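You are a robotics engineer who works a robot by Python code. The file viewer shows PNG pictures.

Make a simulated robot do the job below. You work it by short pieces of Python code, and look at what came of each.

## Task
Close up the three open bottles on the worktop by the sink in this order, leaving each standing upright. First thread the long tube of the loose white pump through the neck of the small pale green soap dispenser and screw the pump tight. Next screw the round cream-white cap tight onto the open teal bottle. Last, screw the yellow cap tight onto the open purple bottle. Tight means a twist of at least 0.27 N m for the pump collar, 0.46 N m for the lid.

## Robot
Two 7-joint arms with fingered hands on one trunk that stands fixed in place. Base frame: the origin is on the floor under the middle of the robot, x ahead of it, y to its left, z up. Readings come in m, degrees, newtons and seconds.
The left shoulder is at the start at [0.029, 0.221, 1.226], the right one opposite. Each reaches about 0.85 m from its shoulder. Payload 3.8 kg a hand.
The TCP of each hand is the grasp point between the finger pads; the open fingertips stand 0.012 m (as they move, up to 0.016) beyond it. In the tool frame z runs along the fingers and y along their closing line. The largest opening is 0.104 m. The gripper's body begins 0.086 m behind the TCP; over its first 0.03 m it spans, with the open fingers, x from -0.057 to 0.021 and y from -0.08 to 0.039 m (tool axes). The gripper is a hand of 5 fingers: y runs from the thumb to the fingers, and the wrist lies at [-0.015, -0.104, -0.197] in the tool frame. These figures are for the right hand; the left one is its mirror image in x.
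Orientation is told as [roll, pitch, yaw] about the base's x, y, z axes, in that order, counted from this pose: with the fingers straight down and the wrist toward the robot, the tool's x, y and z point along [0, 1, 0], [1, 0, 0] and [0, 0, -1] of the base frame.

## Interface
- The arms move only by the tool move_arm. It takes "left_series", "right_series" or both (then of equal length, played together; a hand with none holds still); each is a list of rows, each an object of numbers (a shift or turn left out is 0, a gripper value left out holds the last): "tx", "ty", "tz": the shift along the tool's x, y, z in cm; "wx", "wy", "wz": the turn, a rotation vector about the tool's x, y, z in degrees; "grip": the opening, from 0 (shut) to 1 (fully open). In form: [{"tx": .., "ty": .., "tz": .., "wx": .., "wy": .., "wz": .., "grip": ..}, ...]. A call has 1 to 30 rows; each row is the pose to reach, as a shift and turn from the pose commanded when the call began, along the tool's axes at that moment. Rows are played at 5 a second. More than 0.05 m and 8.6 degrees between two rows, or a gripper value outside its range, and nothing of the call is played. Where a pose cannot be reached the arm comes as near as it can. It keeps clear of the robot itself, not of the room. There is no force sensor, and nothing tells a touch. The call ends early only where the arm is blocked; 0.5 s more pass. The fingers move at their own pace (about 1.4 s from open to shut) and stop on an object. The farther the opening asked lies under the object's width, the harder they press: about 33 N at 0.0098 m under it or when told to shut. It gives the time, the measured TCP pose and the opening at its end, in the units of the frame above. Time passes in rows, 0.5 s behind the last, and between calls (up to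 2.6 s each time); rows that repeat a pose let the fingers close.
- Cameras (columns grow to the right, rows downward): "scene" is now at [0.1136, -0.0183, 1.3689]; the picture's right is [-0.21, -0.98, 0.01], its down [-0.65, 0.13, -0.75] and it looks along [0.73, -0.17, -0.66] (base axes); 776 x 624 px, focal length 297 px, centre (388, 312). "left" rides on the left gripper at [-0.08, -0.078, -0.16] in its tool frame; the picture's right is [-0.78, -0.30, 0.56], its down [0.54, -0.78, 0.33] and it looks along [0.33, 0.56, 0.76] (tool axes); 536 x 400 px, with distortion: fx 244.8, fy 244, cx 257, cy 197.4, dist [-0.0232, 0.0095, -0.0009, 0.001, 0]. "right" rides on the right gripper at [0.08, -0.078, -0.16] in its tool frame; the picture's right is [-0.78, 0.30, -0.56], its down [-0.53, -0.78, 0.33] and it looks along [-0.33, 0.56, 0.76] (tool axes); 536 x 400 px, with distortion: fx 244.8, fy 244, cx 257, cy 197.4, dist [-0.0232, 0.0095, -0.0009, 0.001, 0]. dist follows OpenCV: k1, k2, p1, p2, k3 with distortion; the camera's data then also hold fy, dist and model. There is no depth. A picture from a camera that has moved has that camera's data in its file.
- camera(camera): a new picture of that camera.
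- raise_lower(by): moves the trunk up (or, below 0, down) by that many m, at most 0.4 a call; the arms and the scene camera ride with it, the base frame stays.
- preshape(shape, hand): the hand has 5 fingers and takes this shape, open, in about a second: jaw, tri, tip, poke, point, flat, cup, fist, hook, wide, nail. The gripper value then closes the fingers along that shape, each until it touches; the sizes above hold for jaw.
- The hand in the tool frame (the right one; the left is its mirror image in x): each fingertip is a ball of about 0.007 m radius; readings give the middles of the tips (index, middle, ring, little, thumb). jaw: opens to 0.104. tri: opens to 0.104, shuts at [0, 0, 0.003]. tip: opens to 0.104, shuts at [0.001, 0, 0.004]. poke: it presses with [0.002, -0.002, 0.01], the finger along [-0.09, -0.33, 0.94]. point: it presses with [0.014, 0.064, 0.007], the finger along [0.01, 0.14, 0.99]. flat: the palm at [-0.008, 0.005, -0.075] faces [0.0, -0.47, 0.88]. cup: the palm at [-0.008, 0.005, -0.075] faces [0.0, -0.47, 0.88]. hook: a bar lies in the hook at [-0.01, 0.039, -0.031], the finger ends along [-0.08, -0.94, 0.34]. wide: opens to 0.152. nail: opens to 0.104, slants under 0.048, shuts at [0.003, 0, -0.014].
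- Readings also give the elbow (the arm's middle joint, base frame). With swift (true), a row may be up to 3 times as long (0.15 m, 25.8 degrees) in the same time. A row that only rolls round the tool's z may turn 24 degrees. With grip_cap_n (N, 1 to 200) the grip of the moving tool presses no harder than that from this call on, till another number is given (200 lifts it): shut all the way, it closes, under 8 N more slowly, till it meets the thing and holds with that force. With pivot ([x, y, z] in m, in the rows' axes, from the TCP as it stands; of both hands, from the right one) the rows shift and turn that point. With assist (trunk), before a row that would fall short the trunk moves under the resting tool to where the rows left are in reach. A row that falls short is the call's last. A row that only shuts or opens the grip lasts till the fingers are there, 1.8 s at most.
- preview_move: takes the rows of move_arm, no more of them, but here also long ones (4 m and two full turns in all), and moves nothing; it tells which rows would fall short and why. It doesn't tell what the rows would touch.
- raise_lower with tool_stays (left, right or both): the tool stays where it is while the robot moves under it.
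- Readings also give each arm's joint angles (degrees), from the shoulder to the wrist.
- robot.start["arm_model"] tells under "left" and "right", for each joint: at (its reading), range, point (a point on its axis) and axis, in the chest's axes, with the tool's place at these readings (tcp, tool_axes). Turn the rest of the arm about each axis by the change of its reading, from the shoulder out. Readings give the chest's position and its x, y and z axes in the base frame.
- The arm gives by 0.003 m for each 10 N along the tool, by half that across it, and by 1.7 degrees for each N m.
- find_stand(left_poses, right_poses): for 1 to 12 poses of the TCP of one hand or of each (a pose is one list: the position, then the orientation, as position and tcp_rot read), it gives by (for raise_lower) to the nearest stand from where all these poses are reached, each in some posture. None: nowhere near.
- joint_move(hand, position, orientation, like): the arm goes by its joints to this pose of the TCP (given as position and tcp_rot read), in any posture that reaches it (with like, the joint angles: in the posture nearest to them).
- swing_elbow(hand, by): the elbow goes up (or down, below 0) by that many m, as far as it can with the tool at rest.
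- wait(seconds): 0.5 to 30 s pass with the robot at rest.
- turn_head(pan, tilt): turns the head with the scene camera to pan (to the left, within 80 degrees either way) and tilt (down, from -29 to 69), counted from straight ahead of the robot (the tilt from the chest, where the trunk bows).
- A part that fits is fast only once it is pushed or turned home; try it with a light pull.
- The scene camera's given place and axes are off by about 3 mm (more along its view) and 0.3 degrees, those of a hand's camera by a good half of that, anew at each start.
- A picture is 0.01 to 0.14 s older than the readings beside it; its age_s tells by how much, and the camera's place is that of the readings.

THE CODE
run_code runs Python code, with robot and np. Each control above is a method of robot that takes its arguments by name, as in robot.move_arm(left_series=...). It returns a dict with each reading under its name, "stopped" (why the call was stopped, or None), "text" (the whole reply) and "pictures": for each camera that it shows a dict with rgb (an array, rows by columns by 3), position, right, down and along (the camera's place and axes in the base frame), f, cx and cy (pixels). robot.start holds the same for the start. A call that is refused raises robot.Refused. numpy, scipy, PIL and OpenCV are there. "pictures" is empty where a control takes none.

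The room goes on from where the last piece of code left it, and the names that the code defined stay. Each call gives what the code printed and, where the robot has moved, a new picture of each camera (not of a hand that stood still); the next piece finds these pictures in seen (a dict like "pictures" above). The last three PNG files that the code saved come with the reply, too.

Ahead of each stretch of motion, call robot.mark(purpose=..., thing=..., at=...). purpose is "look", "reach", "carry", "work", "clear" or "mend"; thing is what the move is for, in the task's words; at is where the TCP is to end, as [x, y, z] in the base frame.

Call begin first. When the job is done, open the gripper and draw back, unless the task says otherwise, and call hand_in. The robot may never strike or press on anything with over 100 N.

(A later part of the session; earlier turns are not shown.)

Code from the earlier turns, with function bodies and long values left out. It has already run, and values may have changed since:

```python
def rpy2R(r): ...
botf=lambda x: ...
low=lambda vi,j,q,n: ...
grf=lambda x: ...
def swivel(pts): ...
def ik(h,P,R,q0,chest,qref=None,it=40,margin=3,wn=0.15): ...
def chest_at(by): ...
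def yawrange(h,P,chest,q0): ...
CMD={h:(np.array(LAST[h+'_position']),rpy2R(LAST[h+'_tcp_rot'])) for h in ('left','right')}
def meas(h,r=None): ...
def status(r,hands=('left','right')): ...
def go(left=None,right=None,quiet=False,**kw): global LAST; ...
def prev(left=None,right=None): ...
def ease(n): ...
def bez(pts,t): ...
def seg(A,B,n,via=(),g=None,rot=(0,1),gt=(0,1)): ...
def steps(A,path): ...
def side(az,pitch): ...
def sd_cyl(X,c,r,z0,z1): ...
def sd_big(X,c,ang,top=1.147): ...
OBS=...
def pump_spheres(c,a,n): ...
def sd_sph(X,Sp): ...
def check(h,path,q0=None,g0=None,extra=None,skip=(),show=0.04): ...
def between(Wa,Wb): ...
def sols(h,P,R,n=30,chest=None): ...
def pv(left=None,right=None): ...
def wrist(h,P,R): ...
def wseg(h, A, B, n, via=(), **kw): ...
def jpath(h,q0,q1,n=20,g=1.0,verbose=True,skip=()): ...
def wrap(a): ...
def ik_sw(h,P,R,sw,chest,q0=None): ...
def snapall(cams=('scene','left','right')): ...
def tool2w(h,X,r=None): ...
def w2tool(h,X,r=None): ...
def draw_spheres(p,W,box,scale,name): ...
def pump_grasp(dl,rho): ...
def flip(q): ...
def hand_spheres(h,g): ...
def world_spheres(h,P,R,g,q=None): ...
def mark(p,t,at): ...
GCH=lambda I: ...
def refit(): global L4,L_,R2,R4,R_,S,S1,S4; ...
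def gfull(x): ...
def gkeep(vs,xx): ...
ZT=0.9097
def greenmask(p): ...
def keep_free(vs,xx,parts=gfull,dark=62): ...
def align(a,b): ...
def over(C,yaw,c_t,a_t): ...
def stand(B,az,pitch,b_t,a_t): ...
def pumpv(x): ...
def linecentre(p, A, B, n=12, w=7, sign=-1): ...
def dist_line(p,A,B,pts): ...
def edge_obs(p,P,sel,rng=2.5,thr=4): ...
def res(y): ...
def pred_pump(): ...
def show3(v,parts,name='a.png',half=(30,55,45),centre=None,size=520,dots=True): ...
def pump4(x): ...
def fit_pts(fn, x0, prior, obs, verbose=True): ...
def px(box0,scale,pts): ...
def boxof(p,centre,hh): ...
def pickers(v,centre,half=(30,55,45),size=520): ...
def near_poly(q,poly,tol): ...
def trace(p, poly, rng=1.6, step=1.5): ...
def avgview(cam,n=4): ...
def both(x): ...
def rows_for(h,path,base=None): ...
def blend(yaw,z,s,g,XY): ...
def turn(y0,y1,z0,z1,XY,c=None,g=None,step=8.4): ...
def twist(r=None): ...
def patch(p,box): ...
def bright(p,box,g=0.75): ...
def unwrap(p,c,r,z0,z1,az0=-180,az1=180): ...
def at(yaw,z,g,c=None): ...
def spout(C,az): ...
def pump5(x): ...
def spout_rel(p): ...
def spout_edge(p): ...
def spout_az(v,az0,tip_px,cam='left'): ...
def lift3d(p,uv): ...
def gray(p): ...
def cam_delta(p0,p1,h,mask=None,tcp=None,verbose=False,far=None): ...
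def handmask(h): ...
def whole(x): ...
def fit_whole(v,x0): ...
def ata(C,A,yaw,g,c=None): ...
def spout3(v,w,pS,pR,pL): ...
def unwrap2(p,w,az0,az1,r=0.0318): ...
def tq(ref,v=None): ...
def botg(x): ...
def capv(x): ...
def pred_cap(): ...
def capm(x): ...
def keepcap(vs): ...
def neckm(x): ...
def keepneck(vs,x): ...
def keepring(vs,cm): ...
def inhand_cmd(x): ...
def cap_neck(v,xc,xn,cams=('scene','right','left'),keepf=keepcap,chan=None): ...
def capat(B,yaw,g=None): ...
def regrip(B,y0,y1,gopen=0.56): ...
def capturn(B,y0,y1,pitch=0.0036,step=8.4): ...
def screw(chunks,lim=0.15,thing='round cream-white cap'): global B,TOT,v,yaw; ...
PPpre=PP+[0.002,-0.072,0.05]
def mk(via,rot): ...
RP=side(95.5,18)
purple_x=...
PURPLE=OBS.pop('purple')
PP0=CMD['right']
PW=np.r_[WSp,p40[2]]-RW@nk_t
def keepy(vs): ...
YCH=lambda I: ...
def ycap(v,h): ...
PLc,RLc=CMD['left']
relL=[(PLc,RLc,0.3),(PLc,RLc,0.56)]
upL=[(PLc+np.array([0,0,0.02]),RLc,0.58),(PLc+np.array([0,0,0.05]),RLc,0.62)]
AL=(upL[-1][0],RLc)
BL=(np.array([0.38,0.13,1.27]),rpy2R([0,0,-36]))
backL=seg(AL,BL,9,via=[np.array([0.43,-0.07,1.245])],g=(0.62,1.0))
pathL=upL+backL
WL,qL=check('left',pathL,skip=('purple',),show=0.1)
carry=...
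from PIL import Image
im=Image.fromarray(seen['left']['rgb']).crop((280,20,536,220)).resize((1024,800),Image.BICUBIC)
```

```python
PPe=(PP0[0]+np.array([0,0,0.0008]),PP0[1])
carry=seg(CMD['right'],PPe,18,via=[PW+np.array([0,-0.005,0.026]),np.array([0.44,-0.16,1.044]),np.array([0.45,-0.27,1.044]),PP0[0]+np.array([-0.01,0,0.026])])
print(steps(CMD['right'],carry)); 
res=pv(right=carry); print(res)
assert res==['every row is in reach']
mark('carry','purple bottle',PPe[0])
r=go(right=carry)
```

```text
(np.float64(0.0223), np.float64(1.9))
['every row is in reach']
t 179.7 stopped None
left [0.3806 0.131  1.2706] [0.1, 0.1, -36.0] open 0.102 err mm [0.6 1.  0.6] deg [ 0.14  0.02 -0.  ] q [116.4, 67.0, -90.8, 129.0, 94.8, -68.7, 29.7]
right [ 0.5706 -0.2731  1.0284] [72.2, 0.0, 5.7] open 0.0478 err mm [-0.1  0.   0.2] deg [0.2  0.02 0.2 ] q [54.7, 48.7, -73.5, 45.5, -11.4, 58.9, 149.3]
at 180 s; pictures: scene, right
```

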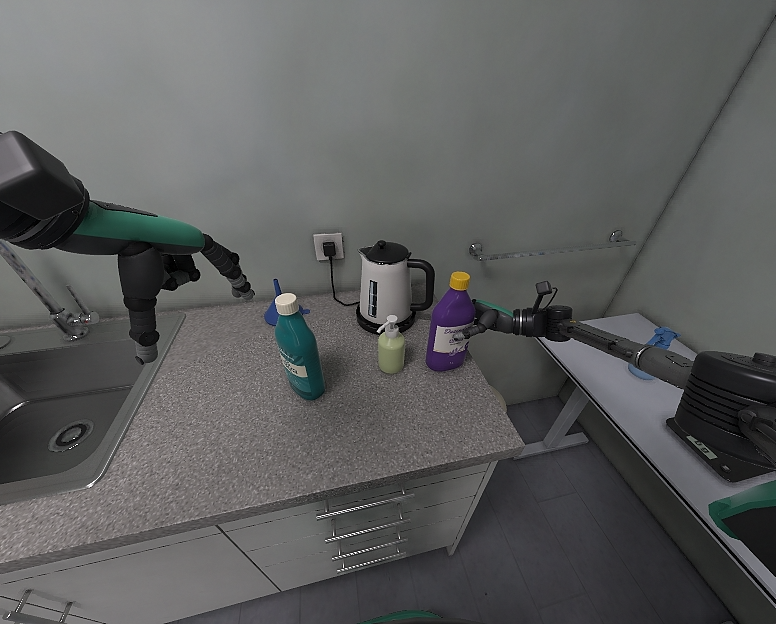

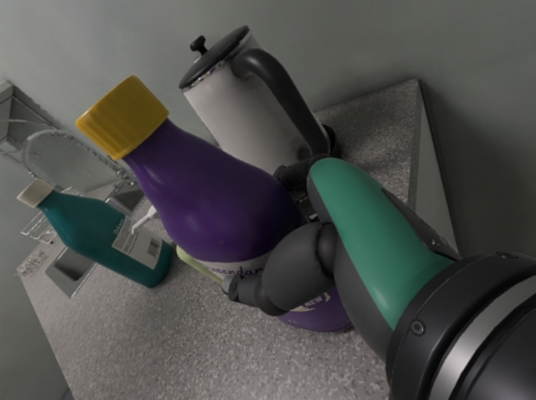

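```python
OBS['purple']=PURPLE
Pr,Rr=CMD['right']
Pd=PP0[0]
relR=[(Pd,Rr,None),(Pd,Rr,0.62),(Pd,Rr,0.88)]
print(PPpre, RP if not isinstance(RP,tuple) else '')
for end,Re,via in [((0.50,-0.43,1.17),side(80,25),[np.array([0.573,-0.335,1.07]),np.array([0.55,-0.41,1.13])]),
                   ((0.47,-0.42,1.16),side(75,25),[np.array([0.573,-0.335,1.07]),np.array([0.55,-0.40,1.12])]),
                   ((0.48,-0.40,1.17),side(80,30),[np.array([0.573,-0.34,1.075]),np.array([0.56,-0.385,1.125])])]:
    ret=seg((Pd,Rr),(np.array(end),Re),12,via=via,g=(0.88,1.0),rot=(0.4,1))
    print(end,steps((Pd,Rr),ret),pv(right=relR+ret))
    W,qq=check('right',ret,g0=0.88,show=0.06)
```

```text
[ 0.5729 -0.346   1.0794] [[-0.0296  0.9954 -0.0912]
 [ 0.3076  0.0958  0.9467]
 [ 0.9511  0.     -0.309 ]]
(0.5, -0.43, 1.17) (np.float64(0.0252), np.float64(2.9)) ['every row is in reach']
right ik worst 0.0000 q [ 72.  87. -85.  78. -12.  48. 163.] {'purple': (0.013, 2, 8)}
(0.47, -0.42, 1.16) (np.float64(0.0238), np.float64(3.7)) ['every row is in reach']
right ik worst 0.0000 q [ 62.  96. -81.  91.  -5.  38. 159.] {'purple': (0.0126, 2, 8)}
(0.48, -0.4, 1.17) (np.float64(0.0217), np.float64(3.4)) ['every row is in reach']
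right ik worst 0.0000 q [ 72.  93. -84.  91. -20.  41. 169.] {'purple': (0.0134, 0, 42)}
at 180 s; pictures: scene
```

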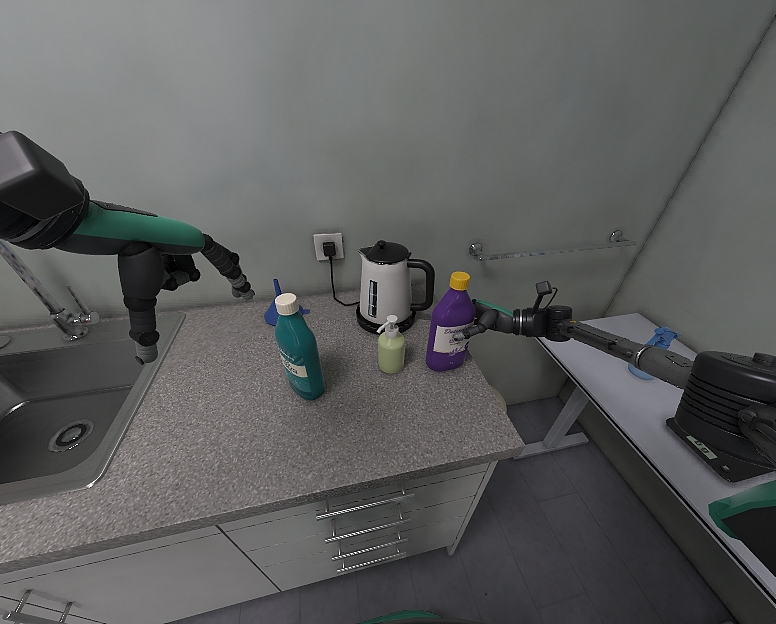

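```python
end=np.array([0.48,-0.42,1.16])
ret=seg((Pd,Rr),(end,side(76,25)),11,via=[np.array([0.573,-0.335,1.07]),np.array([0.555,-0.405,1.12])],g=(0.88,1.0),rot=(0.4,1))
relR=[(Pd,Rr,None),(Pd,Rr,0.88)]
res=pv(right=relR+ret); print(res, steps((Pd,Rr),ret))
W,qq=check('right',ret,g0=0.88,show=0.06)
assert res==['every row is in reach']
mark('clear','purple bottle',end)
r=go(right=relR+ret)
```

```text
['every row is in reach'] (np.float64(0.0258), np.float64(3.9))
right ik worst 0.0000 q [ 64.  93. -82.  88.  -7.  40. 160.] {'purple': (0.0136, 2, 8)}
t 183.8 stopped None
left [0.38   0.1297 1.2708] [0.1, 0.1, -36.0] open 0.102 err mm [ 0.  -0.3  0.8] deg [ 0.14  0.02 -0.  ] q [116.4, 67.1, -90.8, 129.0, 94.8, -68.7, 29.6]
right [ 0.4795 -0.4198  1.1591] [65.0, -0.1, -14.2] open 0.1022 err mm [-0.5  0.2 -0.9] deg [-0.02 -0.1  -0.2 ] q [53.9, 93.5, -72.1, 88.1, -6.0, 39.1, 158.9]
at 184 s; pictures: scene, right
```

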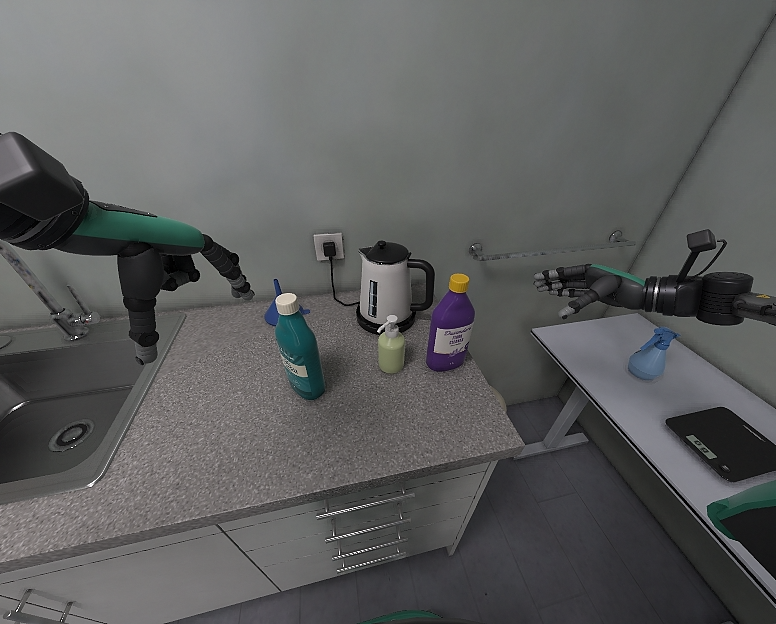

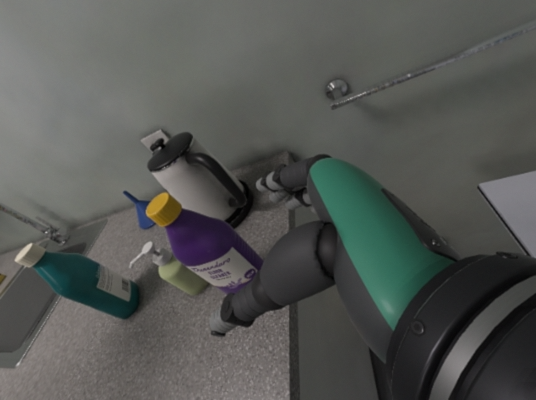

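```python
now=robot.camera(camera='scene')['pictures']['scene']; st=robot.start['pictures']['scene']
Image.fromarray(now['rgb']).crop((250,225,500,415)).resize((1250,950),Image.BICUBIC).save('f1.png')
import cv2
def toplane(p,z=ZT):
    xs=np.arange(0.90,0.35,-0.001); ys=np.arange(0.30,-0.40,-0.001)
    X,Y=np.meshgrid(xs,ys,indexing='ij'); D=np.stack([X,Y,np.full_like(X,z)],-1)-np.array(p['position'])
    a=D@np.array(p['along']); u=p['cx']+p['f']*(D@np.array(p['right']))/a; v=p['cy']+p['f']*(D@np.array(p['down']))/a
    return cv2.remap(np.ascontiguousarray(p['rgb']),u.astype('f4'),v.astype('f4'),cv2.INTER_CUBIC)
Image.fromarray(np.hstack([toplane(st),toplane(now)])).save('f2.png')
Image.fromarray(seen['right']['rgb']).crop((0,150,280,350)).resize((1120,800),Image.BICUBIC).save('f3.png')
```

```text
at 184 s; pictures: f1.png, f2.png, f3.png
```

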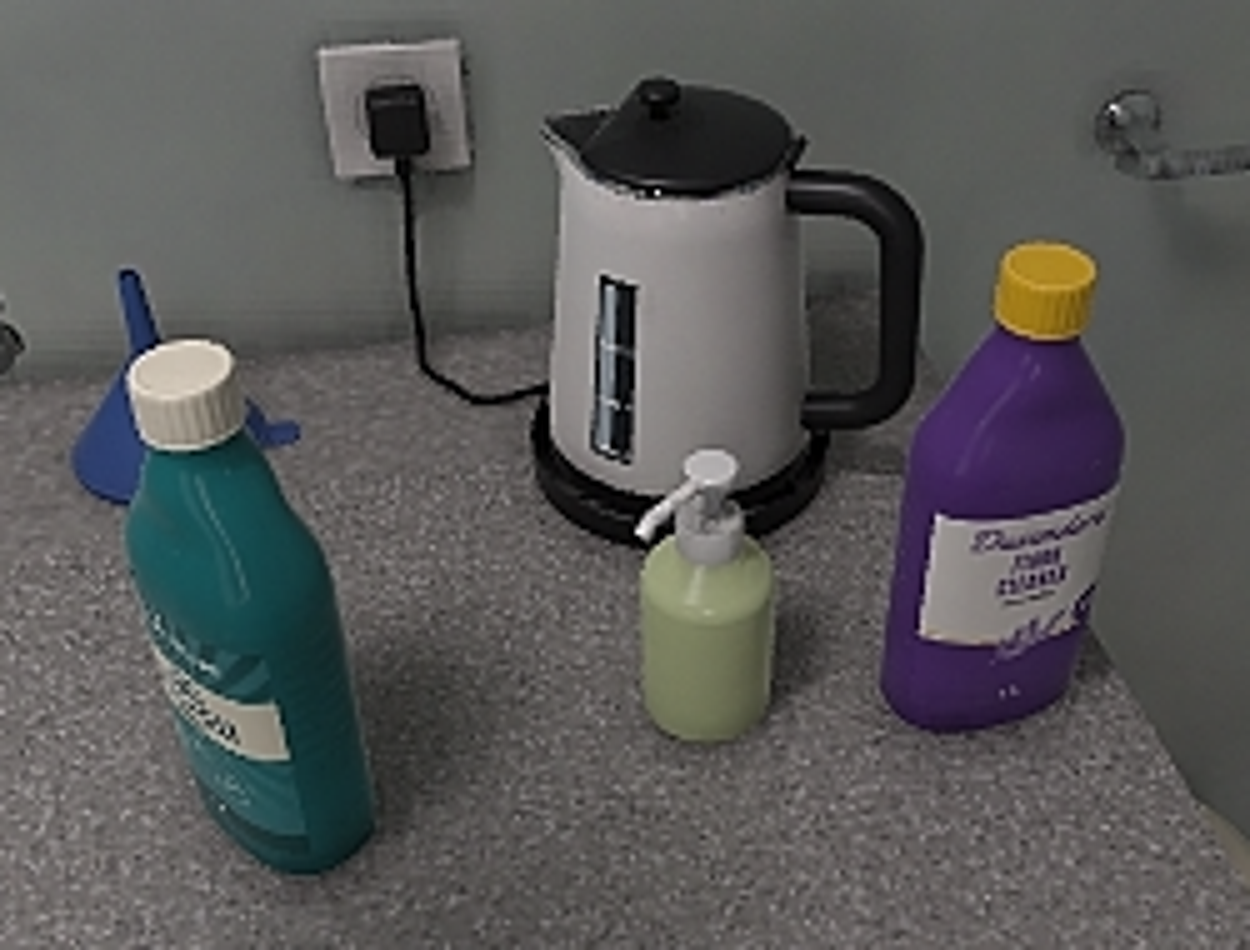

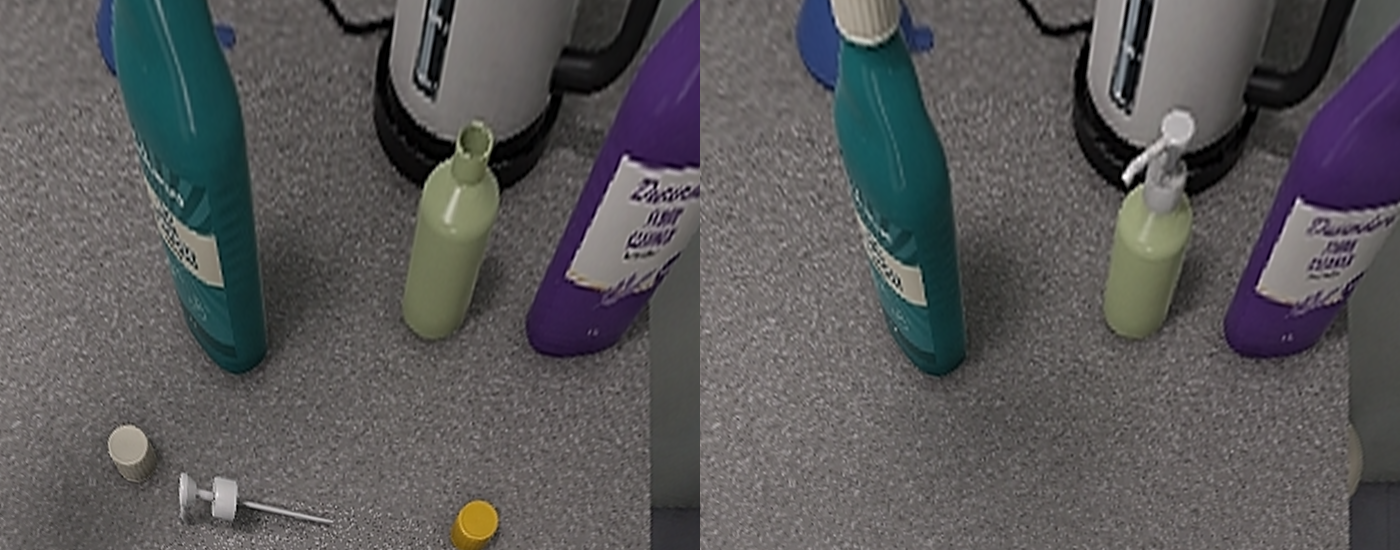

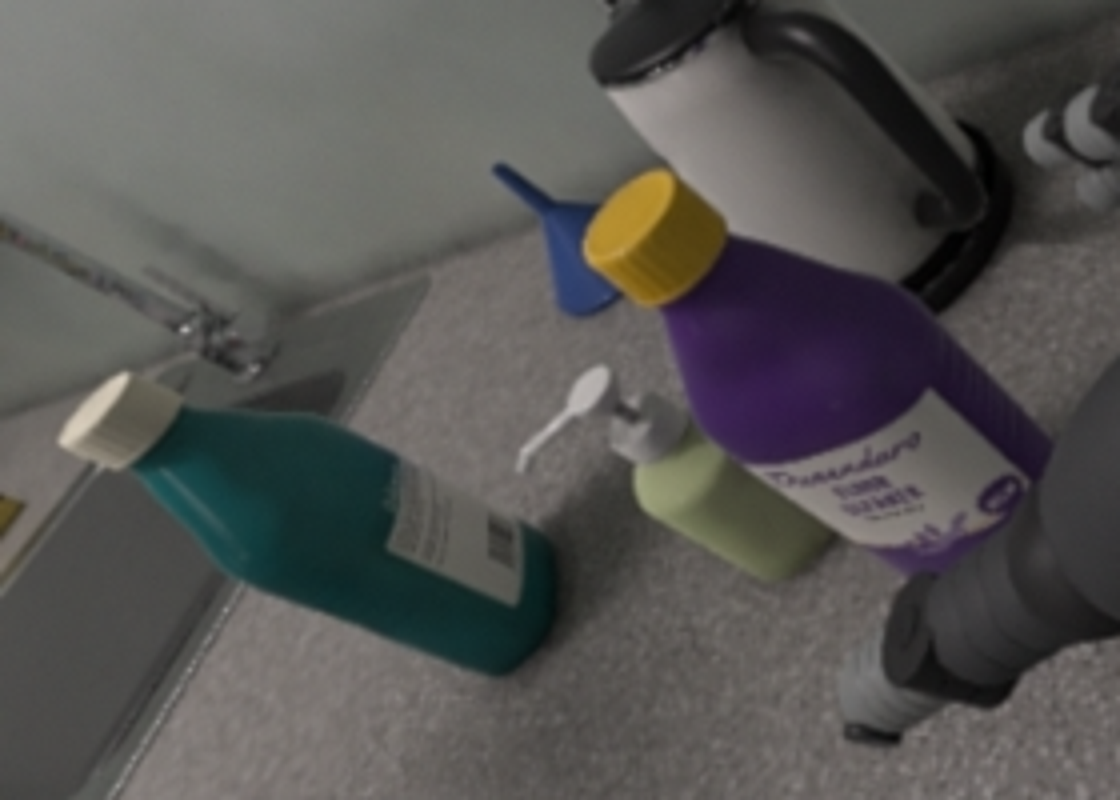

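Request:
hand_in()

```text
Handed in.
```

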